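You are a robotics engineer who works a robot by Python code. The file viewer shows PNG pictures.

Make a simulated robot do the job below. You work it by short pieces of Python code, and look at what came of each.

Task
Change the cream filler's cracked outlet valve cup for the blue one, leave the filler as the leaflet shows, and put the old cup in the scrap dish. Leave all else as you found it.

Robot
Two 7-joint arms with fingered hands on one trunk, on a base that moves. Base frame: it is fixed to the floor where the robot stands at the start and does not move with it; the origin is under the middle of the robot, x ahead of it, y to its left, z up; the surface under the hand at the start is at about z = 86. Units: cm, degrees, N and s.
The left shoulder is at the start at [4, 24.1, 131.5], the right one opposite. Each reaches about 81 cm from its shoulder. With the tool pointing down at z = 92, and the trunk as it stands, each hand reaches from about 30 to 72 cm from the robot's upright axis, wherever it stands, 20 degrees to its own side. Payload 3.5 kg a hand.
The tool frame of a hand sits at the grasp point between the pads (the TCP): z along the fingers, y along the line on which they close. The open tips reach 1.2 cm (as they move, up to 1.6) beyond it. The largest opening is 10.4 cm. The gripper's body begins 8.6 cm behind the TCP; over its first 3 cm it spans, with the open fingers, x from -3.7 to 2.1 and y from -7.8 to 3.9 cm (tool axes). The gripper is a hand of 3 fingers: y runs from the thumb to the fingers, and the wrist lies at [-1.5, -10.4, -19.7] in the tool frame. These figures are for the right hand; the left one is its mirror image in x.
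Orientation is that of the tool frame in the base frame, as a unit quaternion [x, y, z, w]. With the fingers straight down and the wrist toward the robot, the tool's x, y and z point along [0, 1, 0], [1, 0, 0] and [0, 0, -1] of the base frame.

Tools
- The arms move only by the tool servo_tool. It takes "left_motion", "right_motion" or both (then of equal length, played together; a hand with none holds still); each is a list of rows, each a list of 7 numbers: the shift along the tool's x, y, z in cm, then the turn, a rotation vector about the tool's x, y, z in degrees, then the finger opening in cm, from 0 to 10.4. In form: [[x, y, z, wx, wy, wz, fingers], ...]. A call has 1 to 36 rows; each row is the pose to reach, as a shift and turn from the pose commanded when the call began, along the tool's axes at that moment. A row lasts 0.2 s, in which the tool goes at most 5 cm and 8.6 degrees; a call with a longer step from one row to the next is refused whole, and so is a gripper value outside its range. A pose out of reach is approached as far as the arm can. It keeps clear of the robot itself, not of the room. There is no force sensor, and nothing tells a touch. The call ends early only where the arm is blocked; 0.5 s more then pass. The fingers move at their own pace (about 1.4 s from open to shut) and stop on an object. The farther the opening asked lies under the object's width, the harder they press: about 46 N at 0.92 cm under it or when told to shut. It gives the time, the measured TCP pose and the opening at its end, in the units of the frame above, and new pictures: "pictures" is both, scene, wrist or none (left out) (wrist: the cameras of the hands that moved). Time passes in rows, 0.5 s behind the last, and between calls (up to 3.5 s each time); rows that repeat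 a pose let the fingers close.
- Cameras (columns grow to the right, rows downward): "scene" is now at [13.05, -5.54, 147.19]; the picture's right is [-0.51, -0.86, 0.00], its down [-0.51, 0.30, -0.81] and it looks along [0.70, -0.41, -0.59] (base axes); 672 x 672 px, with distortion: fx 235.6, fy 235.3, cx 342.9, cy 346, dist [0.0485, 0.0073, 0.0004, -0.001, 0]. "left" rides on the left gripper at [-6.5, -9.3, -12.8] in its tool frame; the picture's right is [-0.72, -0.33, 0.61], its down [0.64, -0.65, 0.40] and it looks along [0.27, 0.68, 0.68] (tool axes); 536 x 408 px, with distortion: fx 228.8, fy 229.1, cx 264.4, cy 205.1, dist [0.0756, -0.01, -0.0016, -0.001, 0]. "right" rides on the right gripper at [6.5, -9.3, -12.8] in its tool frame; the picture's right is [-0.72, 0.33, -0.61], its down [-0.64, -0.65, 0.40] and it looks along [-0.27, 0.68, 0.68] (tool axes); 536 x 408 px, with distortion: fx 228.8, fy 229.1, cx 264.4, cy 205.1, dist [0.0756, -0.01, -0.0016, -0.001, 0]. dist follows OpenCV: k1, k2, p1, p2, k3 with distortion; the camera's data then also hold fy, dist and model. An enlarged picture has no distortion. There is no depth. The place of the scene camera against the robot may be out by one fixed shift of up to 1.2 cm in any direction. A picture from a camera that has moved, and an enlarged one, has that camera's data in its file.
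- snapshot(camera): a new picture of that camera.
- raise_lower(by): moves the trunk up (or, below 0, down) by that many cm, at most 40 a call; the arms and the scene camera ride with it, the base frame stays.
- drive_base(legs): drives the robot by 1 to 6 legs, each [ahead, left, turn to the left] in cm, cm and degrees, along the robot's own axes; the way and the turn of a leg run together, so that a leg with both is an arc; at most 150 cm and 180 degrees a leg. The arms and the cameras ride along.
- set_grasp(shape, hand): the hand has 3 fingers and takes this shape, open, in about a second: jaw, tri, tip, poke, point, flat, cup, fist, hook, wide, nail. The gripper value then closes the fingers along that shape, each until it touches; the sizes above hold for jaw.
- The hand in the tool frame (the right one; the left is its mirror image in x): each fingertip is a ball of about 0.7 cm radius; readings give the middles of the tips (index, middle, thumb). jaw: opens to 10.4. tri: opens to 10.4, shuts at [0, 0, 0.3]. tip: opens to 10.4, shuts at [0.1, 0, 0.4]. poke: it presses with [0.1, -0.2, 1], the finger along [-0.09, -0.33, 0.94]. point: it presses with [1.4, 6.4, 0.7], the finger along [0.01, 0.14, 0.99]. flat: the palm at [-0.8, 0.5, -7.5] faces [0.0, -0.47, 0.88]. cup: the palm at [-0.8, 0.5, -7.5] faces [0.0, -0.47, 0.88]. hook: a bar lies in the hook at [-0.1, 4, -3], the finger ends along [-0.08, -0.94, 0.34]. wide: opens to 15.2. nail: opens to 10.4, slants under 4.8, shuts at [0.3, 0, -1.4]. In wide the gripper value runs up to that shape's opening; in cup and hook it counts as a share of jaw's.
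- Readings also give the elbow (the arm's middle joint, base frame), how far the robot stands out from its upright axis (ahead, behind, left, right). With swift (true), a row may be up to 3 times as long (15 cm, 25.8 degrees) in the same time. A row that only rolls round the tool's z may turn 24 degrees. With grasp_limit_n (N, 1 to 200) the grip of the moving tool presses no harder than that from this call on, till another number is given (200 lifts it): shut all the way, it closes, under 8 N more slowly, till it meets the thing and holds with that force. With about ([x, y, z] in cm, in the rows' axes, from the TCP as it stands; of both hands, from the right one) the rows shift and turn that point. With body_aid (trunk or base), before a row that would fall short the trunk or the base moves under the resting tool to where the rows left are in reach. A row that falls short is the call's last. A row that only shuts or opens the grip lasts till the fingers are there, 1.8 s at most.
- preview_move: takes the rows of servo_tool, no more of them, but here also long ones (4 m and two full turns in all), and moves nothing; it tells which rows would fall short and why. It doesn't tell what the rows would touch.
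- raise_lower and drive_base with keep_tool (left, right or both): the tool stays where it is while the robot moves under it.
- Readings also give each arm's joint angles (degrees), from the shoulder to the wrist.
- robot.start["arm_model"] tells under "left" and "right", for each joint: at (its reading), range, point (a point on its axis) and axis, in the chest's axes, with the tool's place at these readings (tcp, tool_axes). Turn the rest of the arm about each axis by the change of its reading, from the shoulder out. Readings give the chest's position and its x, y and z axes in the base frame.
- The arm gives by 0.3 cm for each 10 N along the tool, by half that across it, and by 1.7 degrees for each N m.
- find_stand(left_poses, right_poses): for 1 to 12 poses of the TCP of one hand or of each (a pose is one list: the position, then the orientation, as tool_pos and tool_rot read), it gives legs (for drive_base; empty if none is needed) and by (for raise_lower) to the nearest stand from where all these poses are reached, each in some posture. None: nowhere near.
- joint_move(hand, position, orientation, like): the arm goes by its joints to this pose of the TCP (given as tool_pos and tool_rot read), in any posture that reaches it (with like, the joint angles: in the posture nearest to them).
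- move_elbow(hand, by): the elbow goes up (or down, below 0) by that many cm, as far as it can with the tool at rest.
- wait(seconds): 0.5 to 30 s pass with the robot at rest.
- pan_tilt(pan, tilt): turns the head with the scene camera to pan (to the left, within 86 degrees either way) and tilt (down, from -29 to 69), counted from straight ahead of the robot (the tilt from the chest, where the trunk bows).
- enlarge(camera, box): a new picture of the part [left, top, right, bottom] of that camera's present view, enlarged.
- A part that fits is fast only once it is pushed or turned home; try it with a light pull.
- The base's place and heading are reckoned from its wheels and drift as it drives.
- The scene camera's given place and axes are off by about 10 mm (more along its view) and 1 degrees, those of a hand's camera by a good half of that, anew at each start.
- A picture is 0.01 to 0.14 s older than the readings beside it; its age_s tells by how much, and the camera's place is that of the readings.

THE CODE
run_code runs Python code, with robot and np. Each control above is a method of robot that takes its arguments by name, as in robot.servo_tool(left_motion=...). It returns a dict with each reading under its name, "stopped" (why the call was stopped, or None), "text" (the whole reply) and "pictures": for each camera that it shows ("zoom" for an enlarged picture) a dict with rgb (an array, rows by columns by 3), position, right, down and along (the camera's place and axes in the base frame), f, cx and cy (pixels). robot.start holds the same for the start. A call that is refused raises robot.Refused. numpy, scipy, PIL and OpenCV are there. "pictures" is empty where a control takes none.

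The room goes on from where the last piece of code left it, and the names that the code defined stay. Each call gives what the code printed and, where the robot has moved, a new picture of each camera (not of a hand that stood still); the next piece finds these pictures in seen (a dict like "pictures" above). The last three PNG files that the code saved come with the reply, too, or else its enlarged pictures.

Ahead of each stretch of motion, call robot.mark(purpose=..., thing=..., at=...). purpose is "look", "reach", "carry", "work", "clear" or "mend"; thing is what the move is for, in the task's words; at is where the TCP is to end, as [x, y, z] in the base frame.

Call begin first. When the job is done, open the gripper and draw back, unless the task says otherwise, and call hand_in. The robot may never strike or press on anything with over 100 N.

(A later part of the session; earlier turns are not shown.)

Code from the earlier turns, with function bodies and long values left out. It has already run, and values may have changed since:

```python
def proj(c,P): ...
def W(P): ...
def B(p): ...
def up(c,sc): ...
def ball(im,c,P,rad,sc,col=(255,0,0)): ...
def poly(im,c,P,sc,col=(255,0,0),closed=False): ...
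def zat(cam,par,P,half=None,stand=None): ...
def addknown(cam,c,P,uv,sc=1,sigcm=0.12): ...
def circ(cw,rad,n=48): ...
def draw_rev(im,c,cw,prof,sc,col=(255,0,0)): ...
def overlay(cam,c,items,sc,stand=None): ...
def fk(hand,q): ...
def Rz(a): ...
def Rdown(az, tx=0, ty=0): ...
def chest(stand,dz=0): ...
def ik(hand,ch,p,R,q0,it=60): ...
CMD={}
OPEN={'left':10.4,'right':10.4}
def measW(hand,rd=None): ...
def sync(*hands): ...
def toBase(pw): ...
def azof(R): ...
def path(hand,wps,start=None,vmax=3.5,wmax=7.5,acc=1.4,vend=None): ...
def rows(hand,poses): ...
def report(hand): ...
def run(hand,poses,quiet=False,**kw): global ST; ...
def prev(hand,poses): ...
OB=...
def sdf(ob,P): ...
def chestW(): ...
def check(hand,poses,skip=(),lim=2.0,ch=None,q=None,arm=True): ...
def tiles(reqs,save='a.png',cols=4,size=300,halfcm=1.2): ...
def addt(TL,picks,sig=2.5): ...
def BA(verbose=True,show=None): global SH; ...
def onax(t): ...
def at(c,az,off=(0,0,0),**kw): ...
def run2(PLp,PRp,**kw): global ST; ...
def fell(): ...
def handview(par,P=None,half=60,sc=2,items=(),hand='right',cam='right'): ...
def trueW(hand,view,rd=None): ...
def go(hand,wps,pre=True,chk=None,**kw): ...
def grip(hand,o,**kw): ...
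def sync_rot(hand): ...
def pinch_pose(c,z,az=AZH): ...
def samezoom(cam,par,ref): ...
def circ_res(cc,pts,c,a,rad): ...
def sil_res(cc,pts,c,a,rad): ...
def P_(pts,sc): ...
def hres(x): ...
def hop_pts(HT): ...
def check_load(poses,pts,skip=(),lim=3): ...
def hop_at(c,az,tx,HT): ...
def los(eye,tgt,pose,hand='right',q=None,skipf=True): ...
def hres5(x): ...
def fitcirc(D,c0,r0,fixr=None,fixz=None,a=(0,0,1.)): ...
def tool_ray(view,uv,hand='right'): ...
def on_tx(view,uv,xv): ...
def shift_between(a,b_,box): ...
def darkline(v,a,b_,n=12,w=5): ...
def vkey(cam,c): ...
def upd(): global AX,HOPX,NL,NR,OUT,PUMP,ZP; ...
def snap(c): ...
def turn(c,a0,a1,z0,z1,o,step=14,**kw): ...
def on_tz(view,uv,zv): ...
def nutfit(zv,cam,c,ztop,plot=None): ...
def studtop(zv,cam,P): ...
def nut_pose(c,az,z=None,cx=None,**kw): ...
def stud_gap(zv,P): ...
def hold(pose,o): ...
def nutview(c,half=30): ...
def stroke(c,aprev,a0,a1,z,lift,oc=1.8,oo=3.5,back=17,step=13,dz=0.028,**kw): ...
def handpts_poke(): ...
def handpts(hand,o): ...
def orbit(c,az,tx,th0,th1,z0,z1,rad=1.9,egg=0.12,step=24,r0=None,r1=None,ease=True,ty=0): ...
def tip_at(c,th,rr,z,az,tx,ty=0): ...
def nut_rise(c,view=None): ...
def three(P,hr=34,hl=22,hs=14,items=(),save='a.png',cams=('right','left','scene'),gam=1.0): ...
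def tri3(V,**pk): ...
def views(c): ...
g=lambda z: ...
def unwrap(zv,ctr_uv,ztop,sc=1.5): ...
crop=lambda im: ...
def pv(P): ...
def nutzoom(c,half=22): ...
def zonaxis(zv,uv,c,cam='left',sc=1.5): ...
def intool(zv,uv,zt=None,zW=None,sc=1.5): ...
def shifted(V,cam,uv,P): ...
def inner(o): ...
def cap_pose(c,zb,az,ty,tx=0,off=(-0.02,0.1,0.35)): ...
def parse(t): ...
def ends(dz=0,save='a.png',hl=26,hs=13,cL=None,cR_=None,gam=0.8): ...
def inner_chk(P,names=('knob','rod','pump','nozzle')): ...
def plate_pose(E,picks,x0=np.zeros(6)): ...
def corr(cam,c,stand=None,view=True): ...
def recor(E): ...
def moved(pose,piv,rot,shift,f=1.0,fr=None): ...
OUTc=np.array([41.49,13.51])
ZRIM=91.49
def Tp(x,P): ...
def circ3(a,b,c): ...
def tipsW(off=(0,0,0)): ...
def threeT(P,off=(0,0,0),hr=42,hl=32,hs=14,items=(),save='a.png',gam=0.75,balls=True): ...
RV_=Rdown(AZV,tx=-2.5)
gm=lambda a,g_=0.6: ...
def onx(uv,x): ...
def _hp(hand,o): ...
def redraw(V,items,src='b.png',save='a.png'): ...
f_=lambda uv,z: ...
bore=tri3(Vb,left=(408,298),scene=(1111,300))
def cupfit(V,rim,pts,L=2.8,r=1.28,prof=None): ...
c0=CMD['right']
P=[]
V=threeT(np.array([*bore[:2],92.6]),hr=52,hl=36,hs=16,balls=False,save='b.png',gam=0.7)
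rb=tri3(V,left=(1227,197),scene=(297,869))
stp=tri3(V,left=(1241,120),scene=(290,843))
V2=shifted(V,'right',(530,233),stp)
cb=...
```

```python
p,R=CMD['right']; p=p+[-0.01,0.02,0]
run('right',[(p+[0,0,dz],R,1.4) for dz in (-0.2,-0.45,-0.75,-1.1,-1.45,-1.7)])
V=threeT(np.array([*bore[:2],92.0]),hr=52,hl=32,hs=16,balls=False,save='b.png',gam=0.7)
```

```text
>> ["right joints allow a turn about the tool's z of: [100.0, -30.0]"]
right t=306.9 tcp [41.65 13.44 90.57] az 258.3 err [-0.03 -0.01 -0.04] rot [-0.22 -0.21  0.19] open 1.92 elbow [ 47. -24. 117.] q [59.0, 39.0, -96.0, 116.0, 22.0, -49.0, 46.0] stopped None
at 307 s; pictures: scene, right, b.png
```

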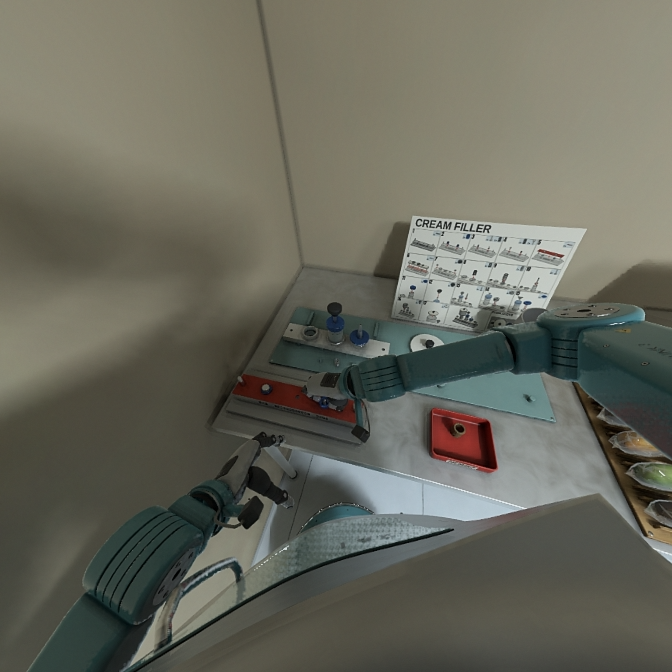

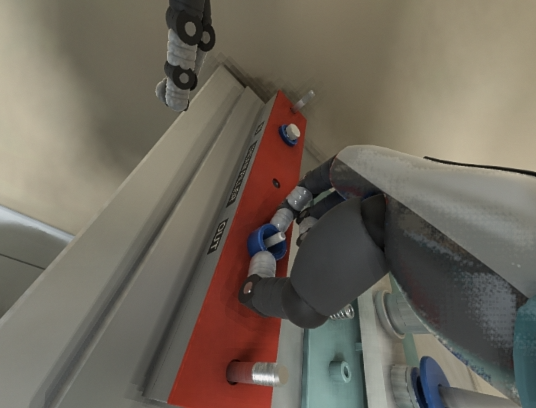

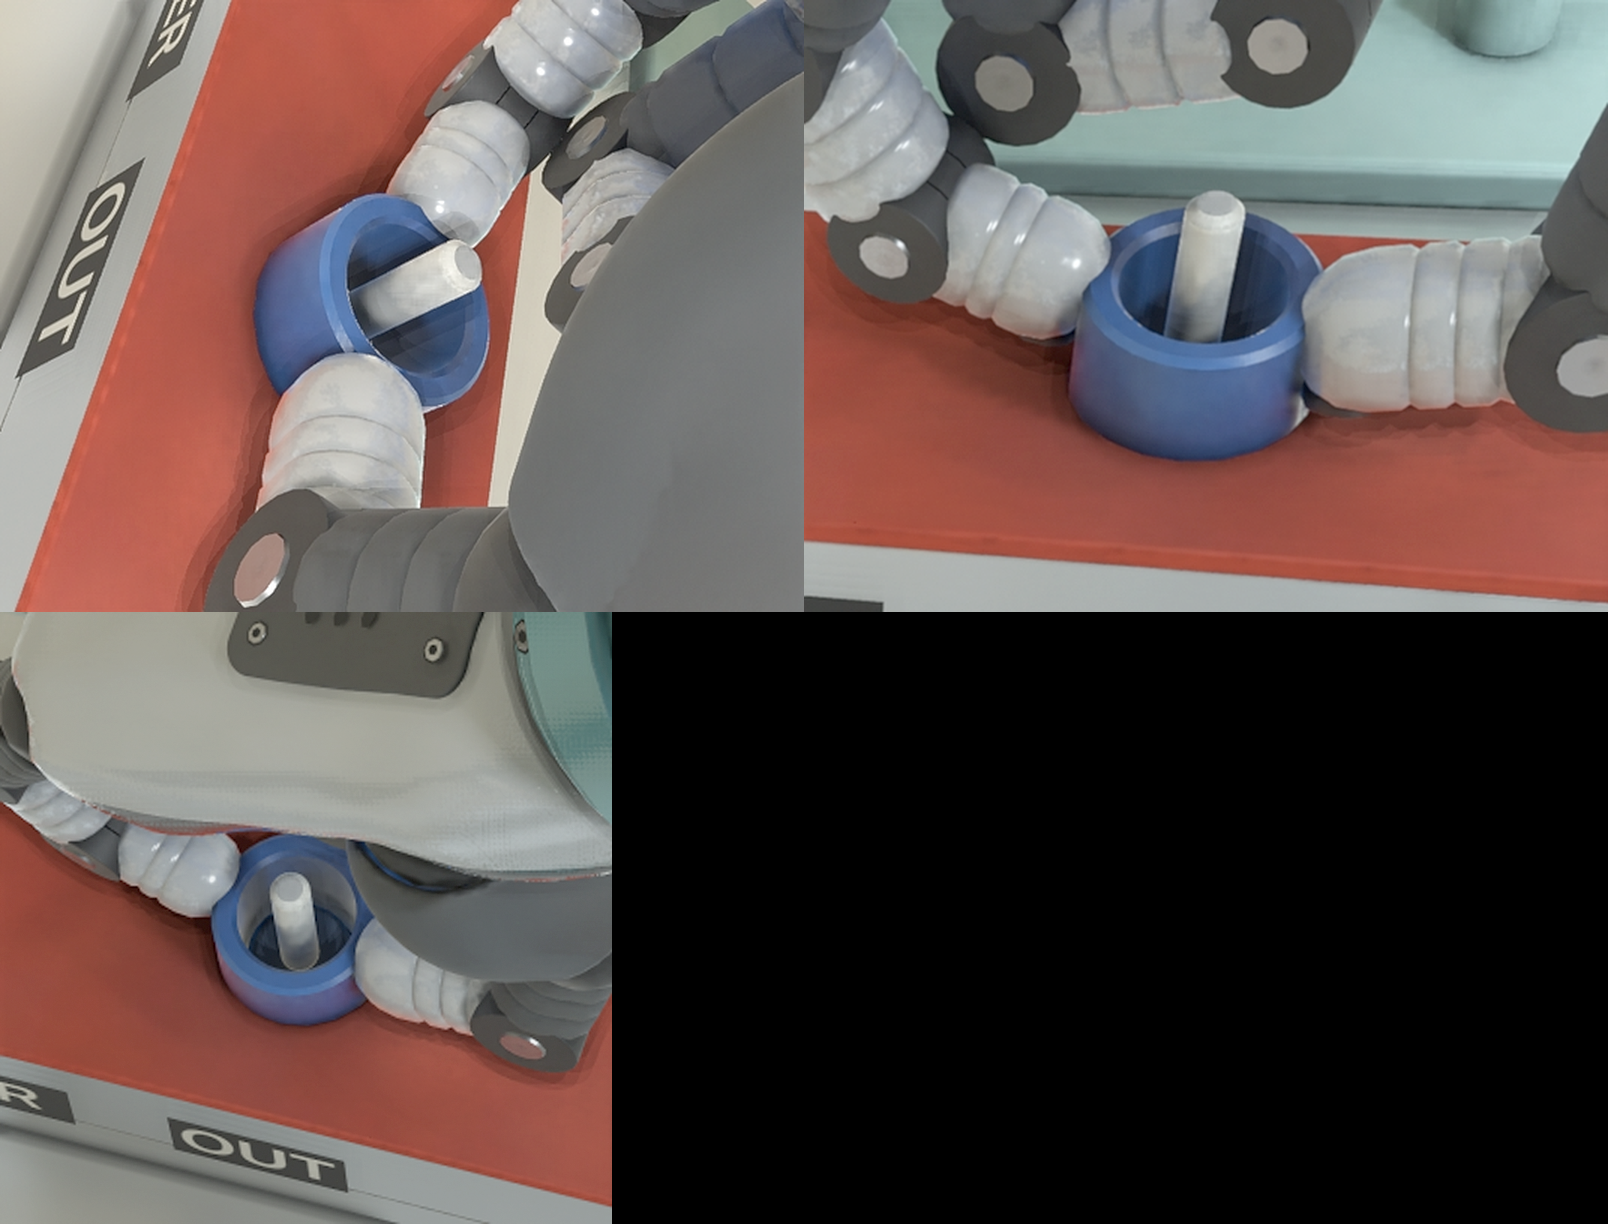

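```python
p,R=CMD['right']
robot.mark(purpose='clear',thing='blue valve cup',at=toBase(p+[0,0,2]))
run('right',[(p+[0,-0.03,-0.08],R,1.4),(p+[0,-0.03,-0.08],R,3.3),(p+[0,-0.03,0.5],R,3.3),(p+[0.1,-0.03,1.5],R,3.3)])
V=threeT(np.array([*bore[:2],91.9]),hr=52,hl=22,hs=16,balls=False,save='b.png',gam=0.7)
```

```text
>> ["right joints allow a turn about the tool's z of: [80.0, -30.0]"]
right t=309.0 tcp [41.68 13.32 92.06] az 258.3 err [-0.1  -0.1  -0.05] rot [-0.22 -0.21  0.19] open 3.29 elbow [ 47. -24. 118.] q [60.0, 40.0, -95.0, 118.0, 24.0, -51.0, 46.0] stopped None
at 309 s; pictures: scene, right, b.png
```

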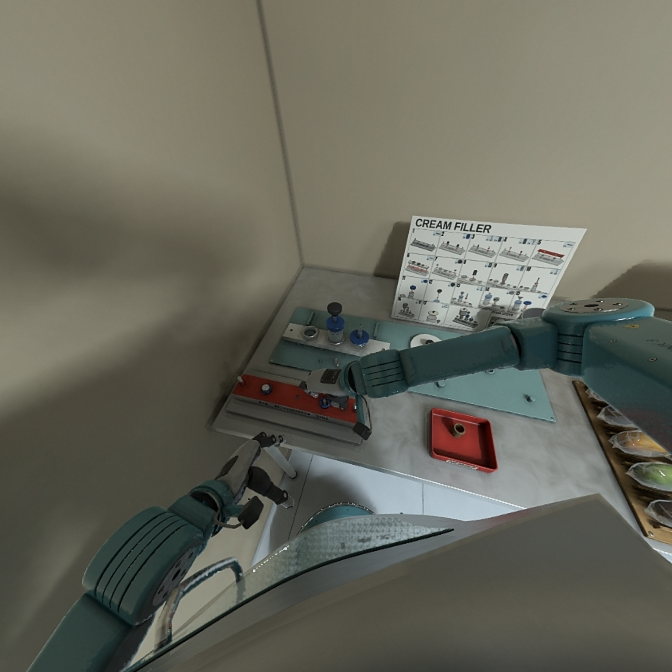

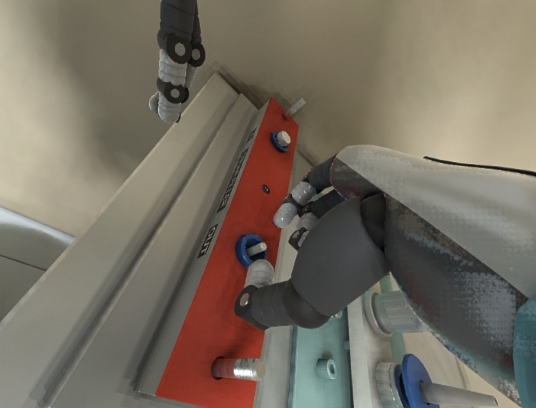

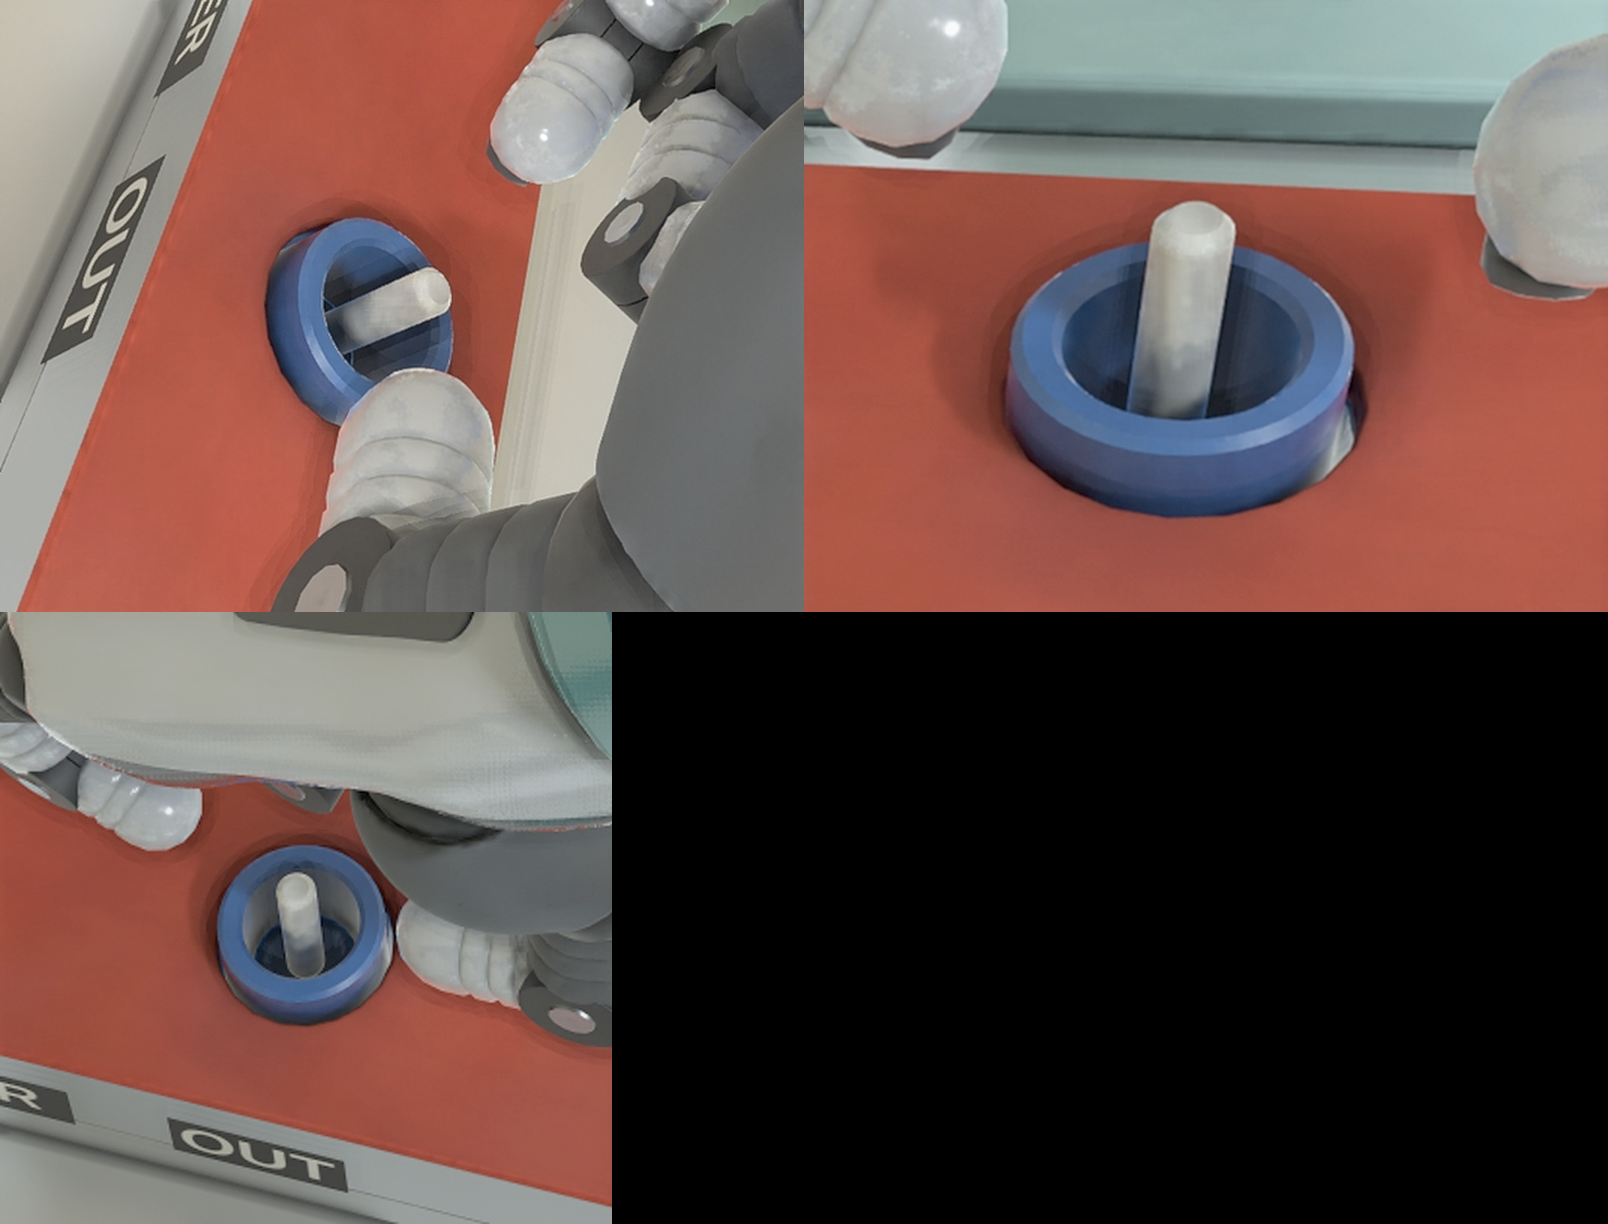

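```python
rimN=tri3(V,left=(1183,338),scene=(302,922)); stemN=tri3(V,left=(1196,218),scene=(296,888))
OB['outcup']=('c',*rimN[:2],1.28,90,ZRIM); OB['stem']=('c',*stemN[:2],0.3,90,92.5)
Vs=three(np.array([55.32,13.8,88.4]),hl=17,hs=13,cams=('left','scene'),gam=0.75,save='a.png')
p,R=CMD['right']; pSp=np.array([55.35,13.62,89.4])
robot.mark(purpose='reach',thing='outlet valve spring',at=toBase(pSp))
go('right',[dict(p=p+[0.3,0,2.2],b=1.5),dict(p=(50,13.5,95),R=RV_,b=3),dict(p=pSp+[-0.6,0,3.8])],vmax=3.6,chk=('outcup',))
ST=robot.set_grasp(shape='tri',hand='right'); OPEN['right']=10.4
p,R=CMD['right']
P=[(pSp+[dx,0,dz],RV_,o) for dx,dz,o in ((-0.5,3.7,8.8),(-0.35,3.4,7.2),(-0.2,2.9,5.6),(-0.1,2.3,4.2),(0,1.6,3.0),(0,0.8,2.3),(0,0.2,2.3),(0,0,2.3))]
check('right',P,skip=('spring',)); run('right',P)
V=threeT(np.array([55.32,13.8,88.8]),hr=50,hl=22,hs=14,save='b.png')
```

```text
tri [41.55 13.53 91.47] [0.01, 0.01]
tri [41.64 13.58 92.46] [0.0, 0.0]
7 rows; clearances {'nutR': (0.79, 'thumb', 0), 'stem': (1.9, 'fing', 0)} ik err 0.01 end q [74.0, 40.0, -100.0, 95.0, 61.0, -31.0, 17.0]
>> ["right joints allow a turn about the tool's z of: [190.0, 0.0]"]
right t=310.8 tcp [54.67 13.61 93.16] az 257.9 err [-0.08 -0.01 -0.04] rot [-0.05 -0.25 -0.12] open 3.29 elbow [ 49. -24. 123.] q [73.0, 41.0, -99.0, 95.0, 60.0, -32.0, 17.0] stopped None
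8 rows; clearances {'knob': (1.6, 'palm', 4), 'pump': (1.46, 'fing', 7), 'plate': (1.33, 'fing', 7), 'mat': (1.42, 'thumb', 7), 'barrel': (1.95, 'fing', 7)} ik err 0.01 end q [70.0, 38.0, -100.0, 88.0, 62.0, -27.0, 13.0]
>> ["right joints allow a turn about the tool's z of: [170.0, 0.0]"]
right t=313.8 tcp [55.4  13.51 89.43] az 257.8 err [ 0.05 -0.11  0.03] rot [-0.04 -0.36 -0.23] open 2.3 elbow [ 49. -22. 122.] q [71.0, 38.0, -102.0, 88.0, 61.0, -26.0, 15.0] stopped None
at 314 s; pictures: scene, right, a.png, b.png
```

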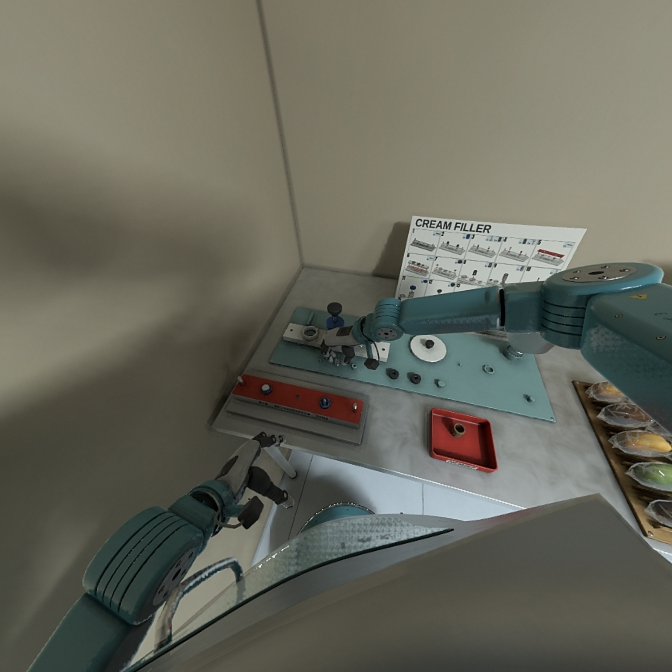

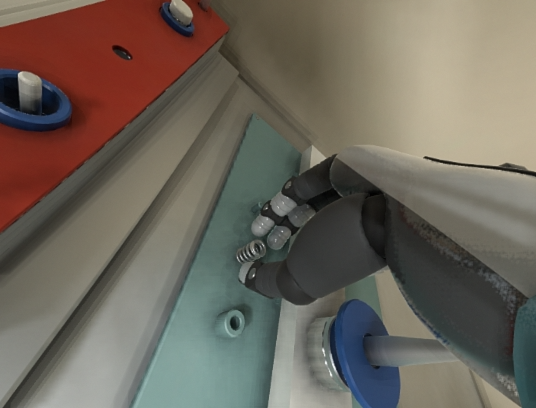

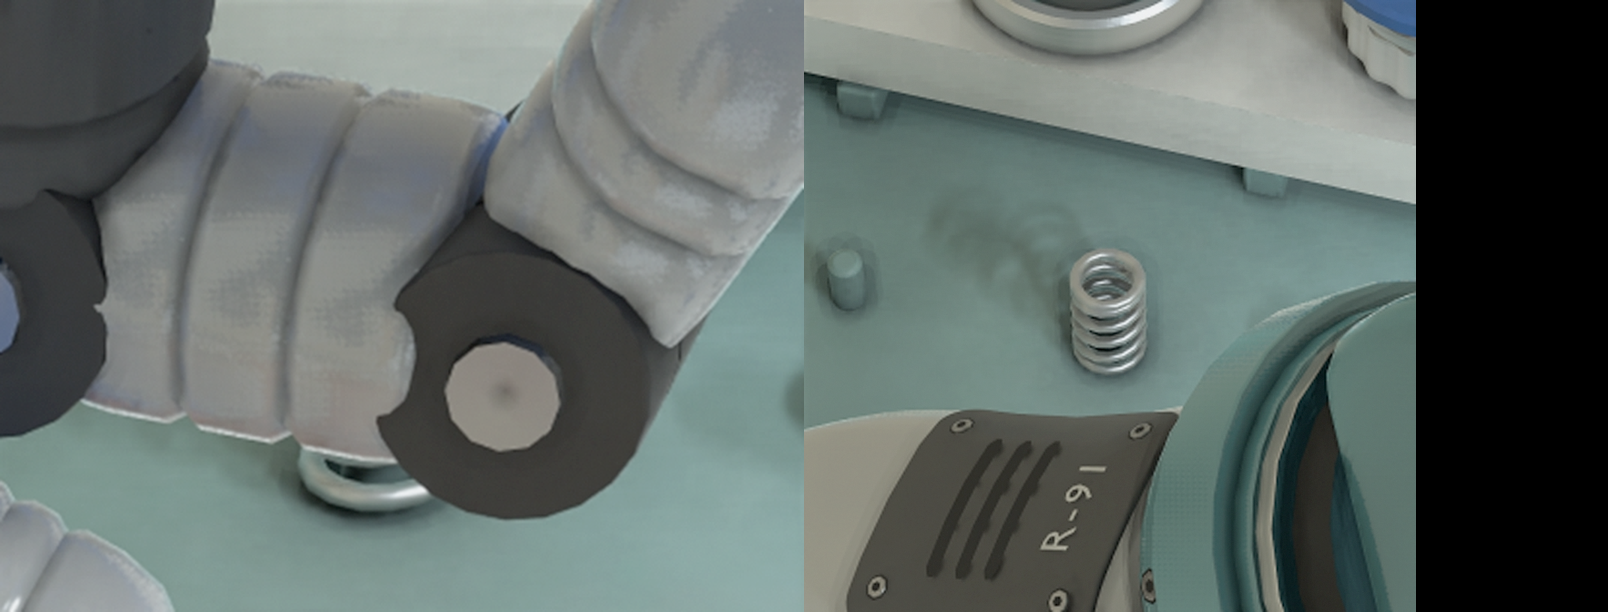

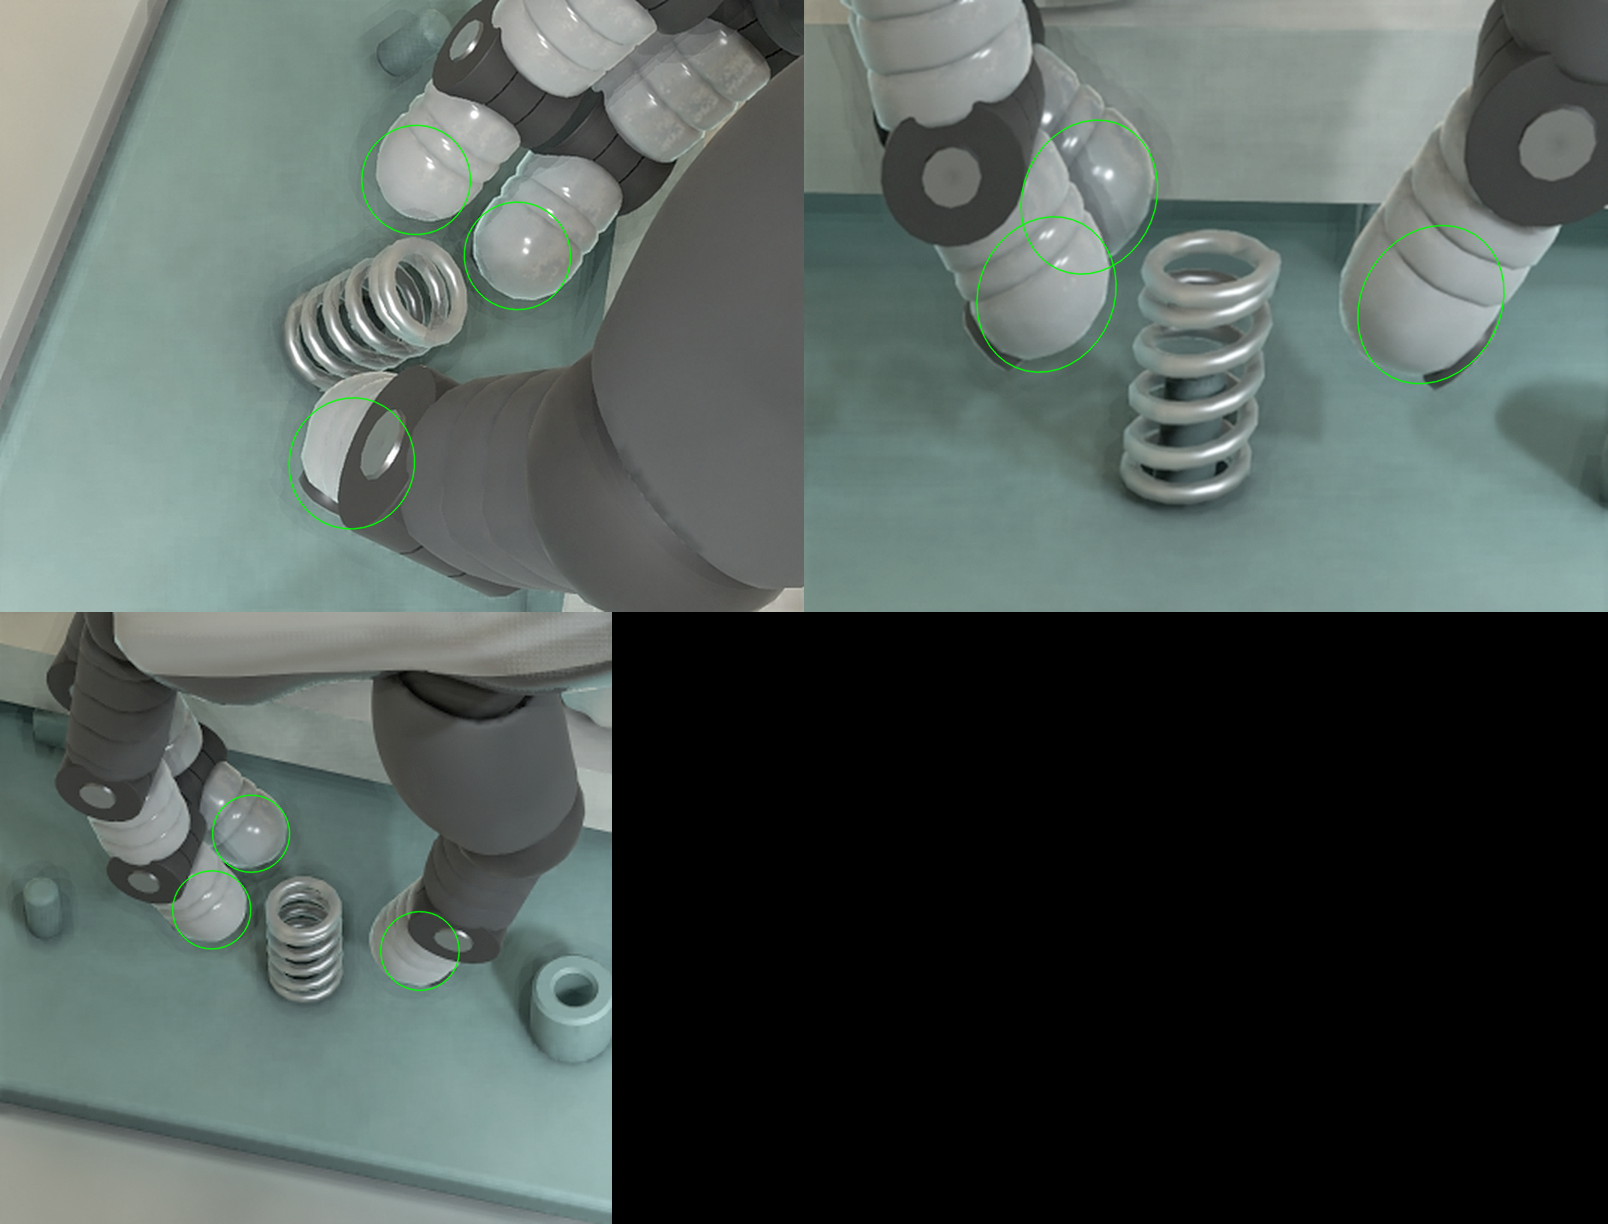

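```python
stS=tri3(V,left=(1211,262),scene=(303,906))
p=pSp+[-0.1,0.03,-0.3]
run('right',[(p,RV_,1.9),(p,RV_,0.4)],grasp_limit_n=8,quiet=True); print(ST['right_opening'],ST['right_fingertips'])
pm,Rm=measW('right'); offB=stS+[0,0,-2.2]-pm; print(offB)
robot.mark(purpose='carry',thing='outlet valve spring',at=toBase((41.6,13.35,92.5)))
ph=np.array([stemN[0]-0.02,stemN[1]-0.02,stemN[2]+0.65])-offB; OB.pop('spring')
go('right',[dict(p=p+[0,0,1.6],v=0.7,b=0.2),dict(p=p+[-0.5,0,5],b=2.5),dict(p=ph+[3,0,1.6],b=2),dict(p=ph+[0,0,0.8],b=0.6,v=1.5),dict(p=ph,v=0.6)],vmax=3,acc=1.1,chk=())
V=threeT(np.array([*OUTc,93.4]),hr=50,hl=34,hs=15,balls=False,save='b.png')
```

```text
tri [55.25 13.81 89.31] [0.0, 0.0]
>> ["right joints allow a turn about the tool's z of: [170.0, 0.0]"]
0.8 [[0.92, 1.02, 0.42], [-0.92, 0.99, 0.35], [-0.01, -1.17, 0.26]]
[ 0.11  0.08 -2.04]
12 rows; clearances {'pump': (1.56, 'fing', 0), 'mat': (1.71, 'thumb', 0), 'plate': (1.63, 'fing', 0), 'knob': (1.74, 'palm', 2), 'stem': (1.72, 'thumb', 11)} ik err 0.01 end q [66.0, 41.0, -96.0, 121.0, 32.0, -50.0, 46.0]
>> ["right joints allow a turn about the tool's z of: [120.0, -30.0]"]
right t=318.3 tcp [41.43 13.51 95.13] az 258.2 err [-0.08  0.02 -0.02] rot [-0.21  0.07  0.25] open 0.87 elbow [ 48. -24. 120.] q [66.0, 41.0, -95.0, 122.0, 33.0, -51.0, 45.0] stopped None
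at 318 s; pictures: scene, right, b.png
```

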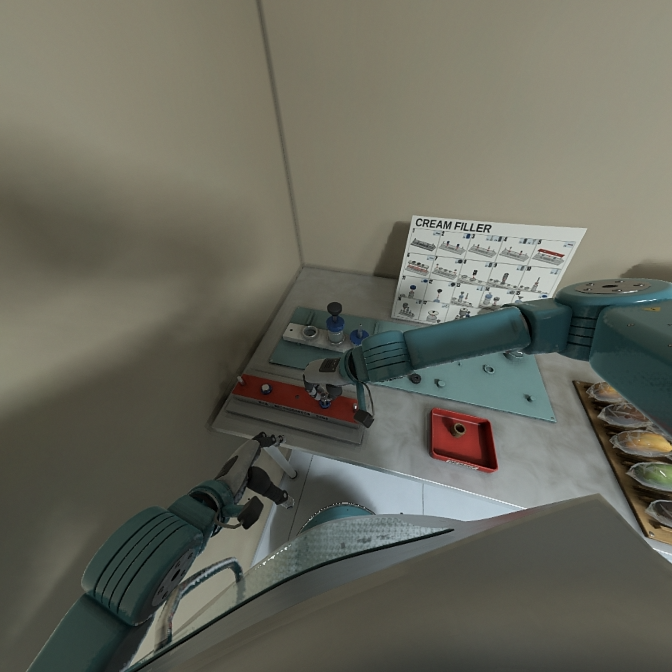

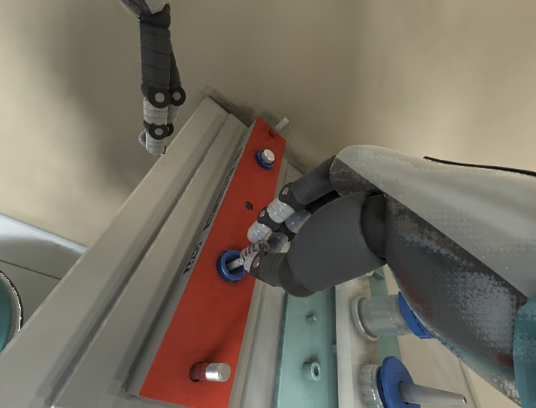

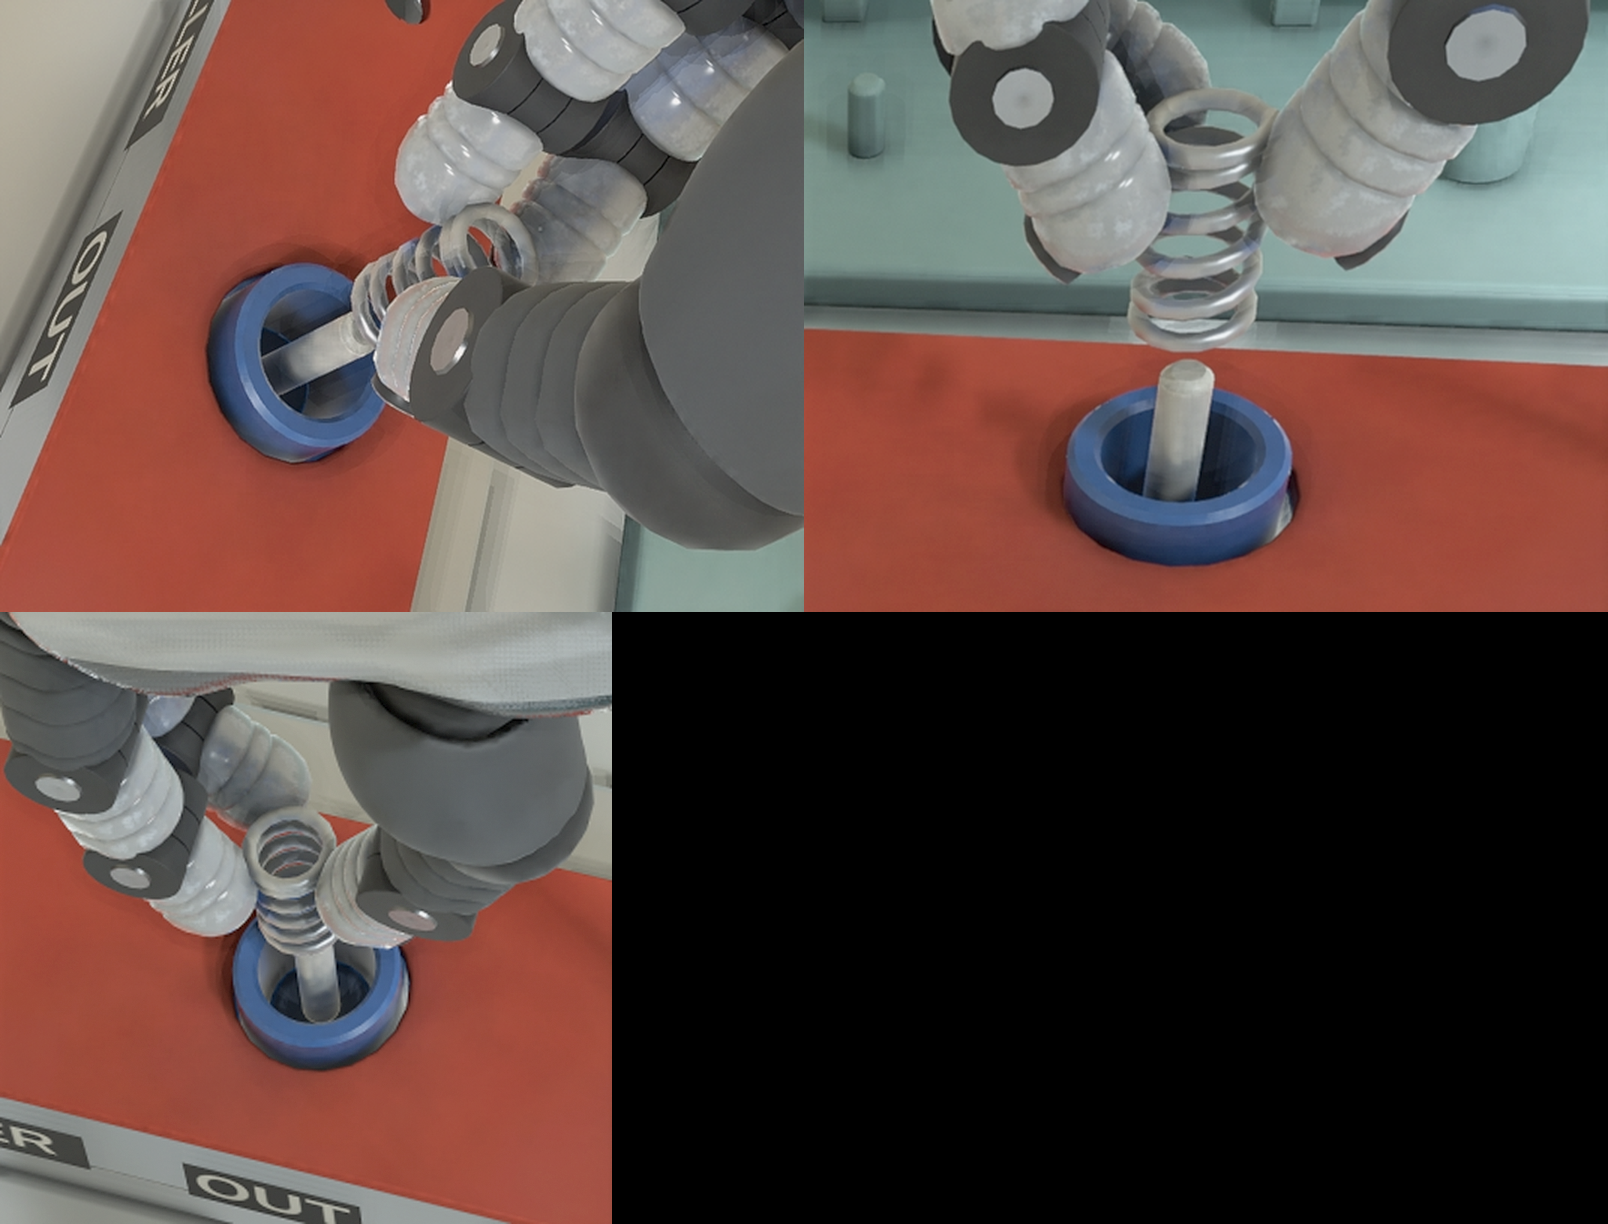

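```python
st_=tri3(V,left=(1214,124),scene=(289,849)); sb_=tri3(V,left=(1192,317),scene=(299,916)); stem=tri3(V,left=(1187,370),right=(352,335)); print(stemN,rimN)
print('axis',st_-sb_)
redraw(V,[(st_[:2],[(0.57,st_[2])]),(sb_[:2],[(0.57,sb_[2]),(0.69,sb_[2])]),(stemN[:2],[(0.2,stemN[2])])])
```

```text
tri [41.59 13.72 95.34] [0.01, 0.01]
tri [41.54 13.67 93.2 ] [0.04, 0.04]
tri [41.49 13.53 92.45] [0.11, 0.11]
[41.64 13.58 92.46] [41.55 13.53 91.47]
axis [0.04 0.04 2.14]
at 318 s; pictures: a.png
```

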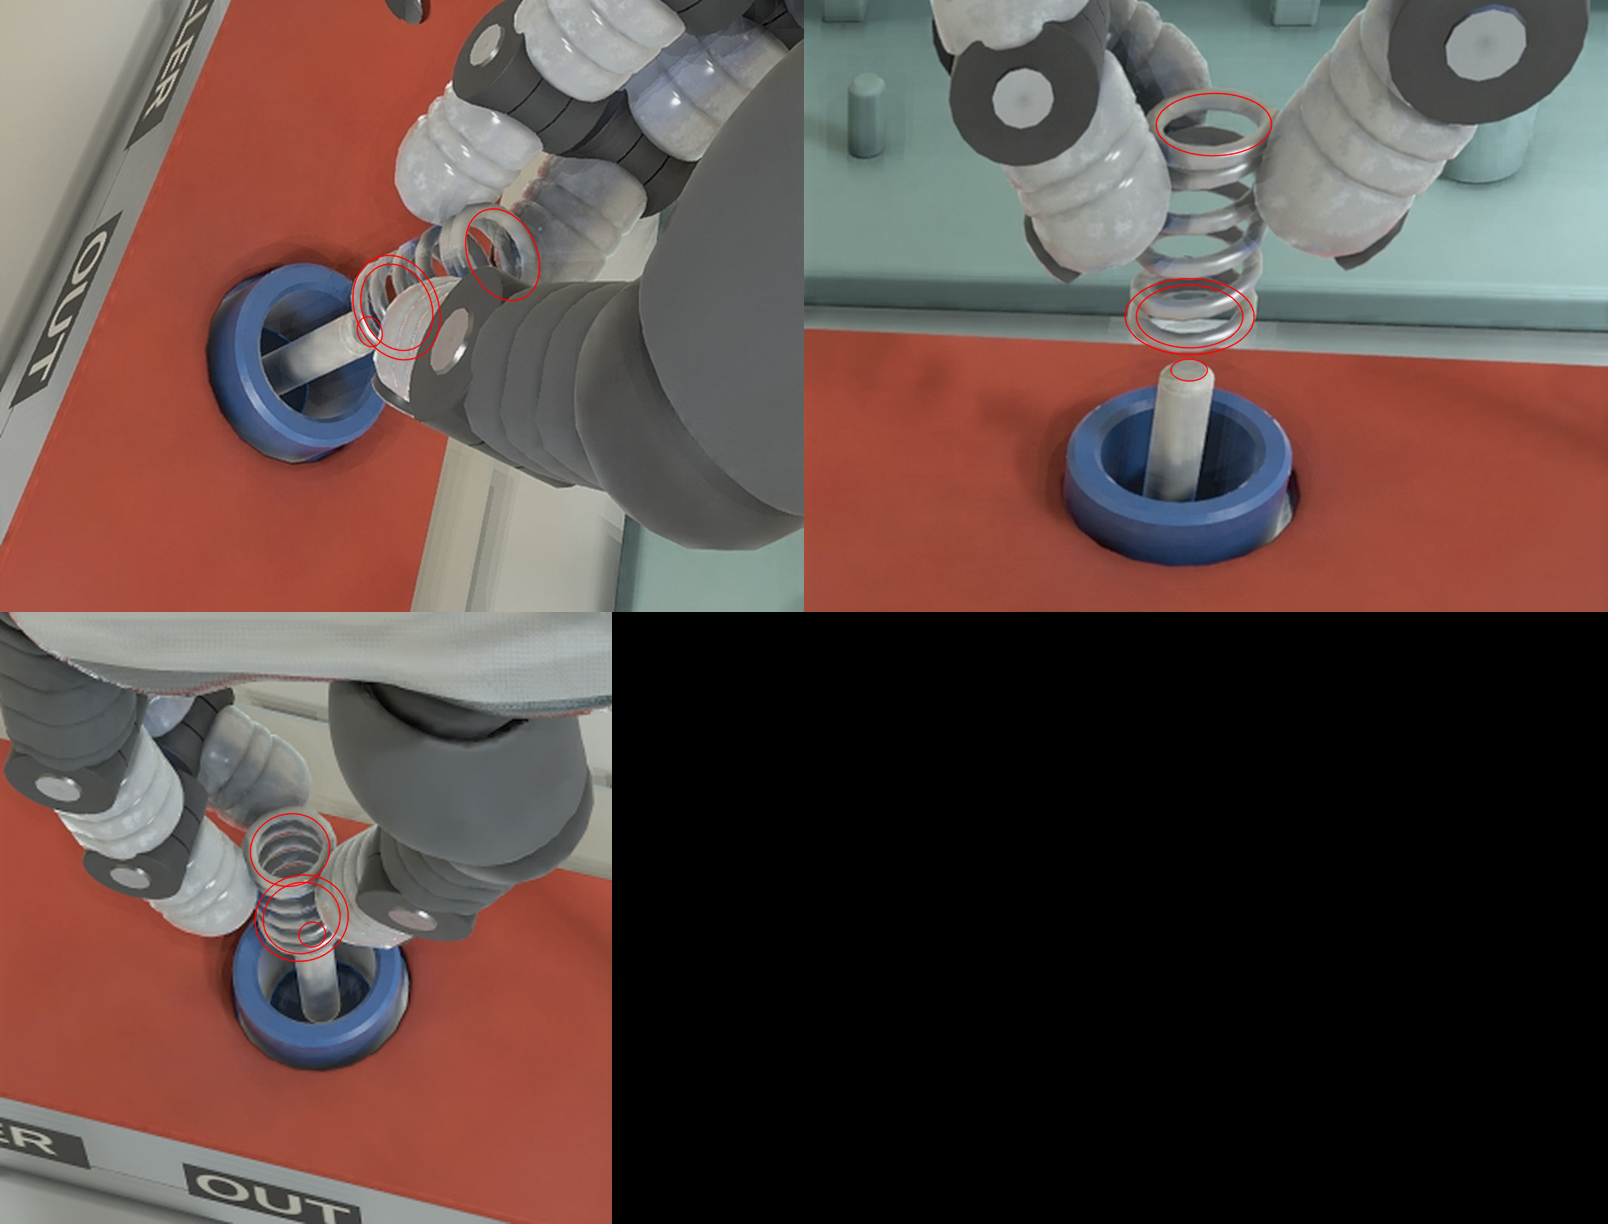

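```python
import inspect
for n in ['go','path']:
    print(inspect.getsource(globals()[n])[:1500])
V=threeT(np.array([41.58,13.6,93.2]),hr=36,hl=26,hs=12,balls=False)
print(measW('right'), ST['right_opening'] if 'right_opening' in ST else [k for k in ST])
```

```text
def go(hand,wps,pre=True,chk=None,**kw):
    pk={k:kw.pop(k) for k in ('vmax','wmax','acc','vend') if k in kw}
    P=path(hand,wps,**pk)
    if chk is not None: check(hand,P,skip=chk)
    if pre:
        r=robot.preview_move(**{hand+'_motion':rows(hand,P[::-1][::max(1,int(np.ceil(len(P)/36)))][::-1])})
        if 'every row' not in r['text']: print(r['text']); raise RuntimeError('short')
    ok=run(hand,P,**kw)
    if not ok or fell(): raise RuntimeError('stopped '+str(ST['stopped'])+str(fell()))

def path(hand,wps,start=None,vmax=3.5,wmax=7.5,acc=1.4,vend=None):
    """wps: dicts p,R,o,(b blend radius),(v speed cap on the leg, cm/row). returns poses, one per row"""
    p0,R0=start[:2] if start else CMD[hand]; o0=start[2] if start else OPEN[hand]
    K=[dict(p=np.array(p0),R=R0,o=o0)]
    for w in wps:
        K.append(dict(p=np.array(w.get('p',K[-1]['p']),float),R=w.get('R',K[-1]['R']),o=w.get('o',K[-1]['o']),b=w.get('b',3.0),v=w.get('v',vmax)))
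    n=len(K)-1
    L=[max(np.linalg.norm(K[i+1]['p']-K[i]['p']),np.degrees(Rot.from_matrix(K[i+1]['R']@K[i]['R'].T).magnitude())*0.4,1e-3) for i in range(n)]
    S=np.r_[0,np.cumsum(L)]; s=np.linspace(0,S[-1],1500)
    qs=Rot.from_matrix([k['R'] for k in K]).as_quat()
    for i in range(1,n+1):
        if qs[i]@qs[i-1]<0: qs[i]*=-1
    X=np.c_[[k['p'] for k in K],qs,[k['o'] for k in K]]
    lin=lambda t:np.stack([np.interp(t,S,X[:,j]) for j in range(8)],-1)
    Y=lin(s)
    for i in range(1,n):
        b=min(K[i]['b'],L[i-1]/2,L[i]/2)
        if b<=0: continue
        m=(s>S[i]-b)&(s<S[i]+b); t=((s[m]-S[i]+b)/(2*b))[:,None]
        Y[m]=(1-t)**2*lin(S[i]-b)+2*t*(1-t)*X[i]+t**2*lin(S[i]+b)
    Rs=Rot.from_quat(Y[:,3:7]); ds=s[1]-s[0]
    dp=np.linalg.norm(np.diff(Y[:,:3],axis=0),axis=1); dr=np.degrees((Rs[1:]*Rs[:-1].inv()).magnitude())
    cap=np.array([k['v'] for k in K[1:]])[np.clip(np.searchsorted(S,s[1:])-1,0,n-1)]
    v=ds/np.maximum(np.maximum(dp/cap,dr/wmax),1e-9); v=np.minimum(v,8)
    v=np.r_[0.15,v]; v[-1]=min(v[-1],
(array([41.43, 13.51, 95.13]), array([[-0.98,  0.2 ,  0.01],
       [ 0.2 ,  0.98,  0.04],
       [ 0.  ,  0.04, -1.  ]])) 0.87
at 318 s; pictures: a.png
```

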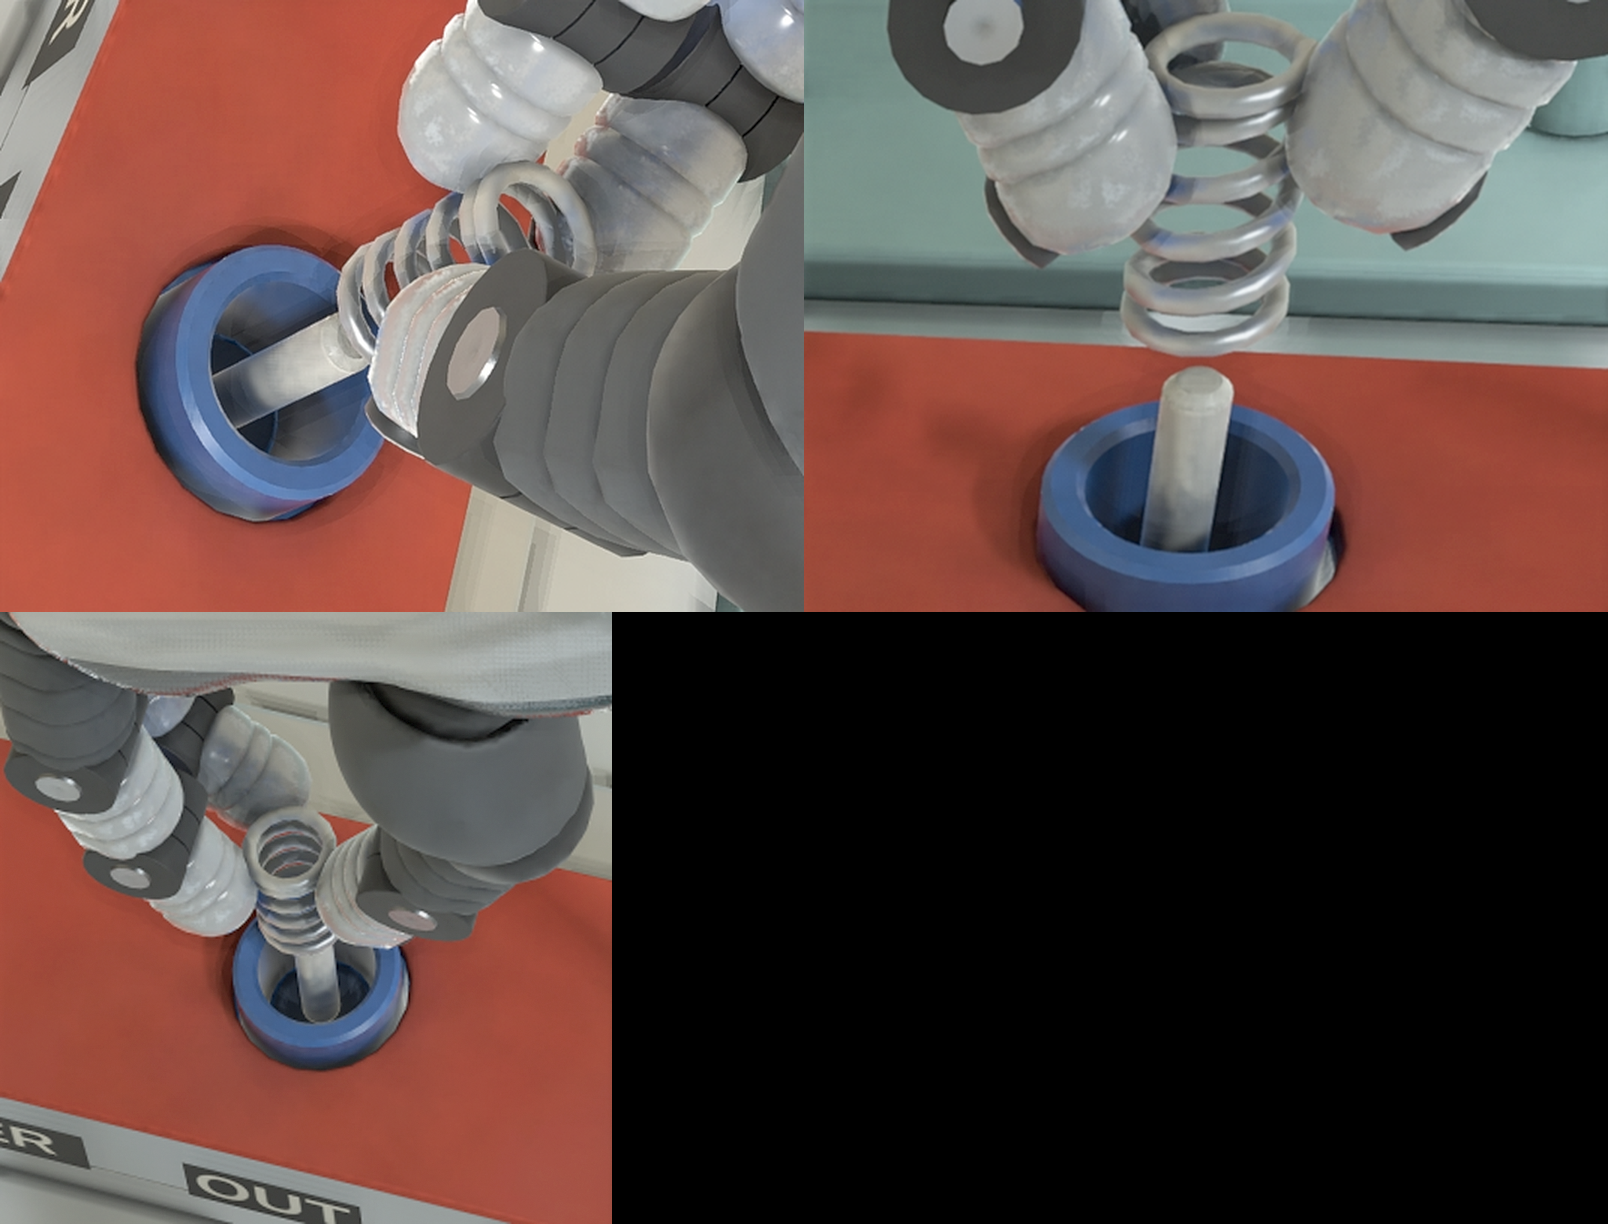

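```python
p0,R0=CMD['right']; p0=p0.copy()
robot.mark(purpose='carry',thing='spring',at=list(toBase(np.array([41.55,13.37,92.45]))))
go('right',[dict(p=p0+[0.04,-0.11,-0.35],b=0.1,v=0.25),dict(p=p0+[0.04,-0.11,-1.15],v=0.25)],pre=False)
V=threeT(np.array([41.58,13.6,92.6]),hr=36,hl=26,hs=12,balls=False)
print(measW('right')[0])
```

```text
>> ["right joints allow a turn about the tool's z of: [80.0, -30.0]"]
right t=319.6 tcp [41.39 13.29 93.99] az 258.2 err [-0.16 -0.08 -0.01] rot [-0.21  0.07  0.25] open 0.78 elbow [ 48. -24. 119.] q [64.0, 41.0, -96.0, 120.0, 31.0, -49.0, 45.0] stopped None
[41.39 13.29 93.99]
at 320 s; pictures: scene, right, a.png
```

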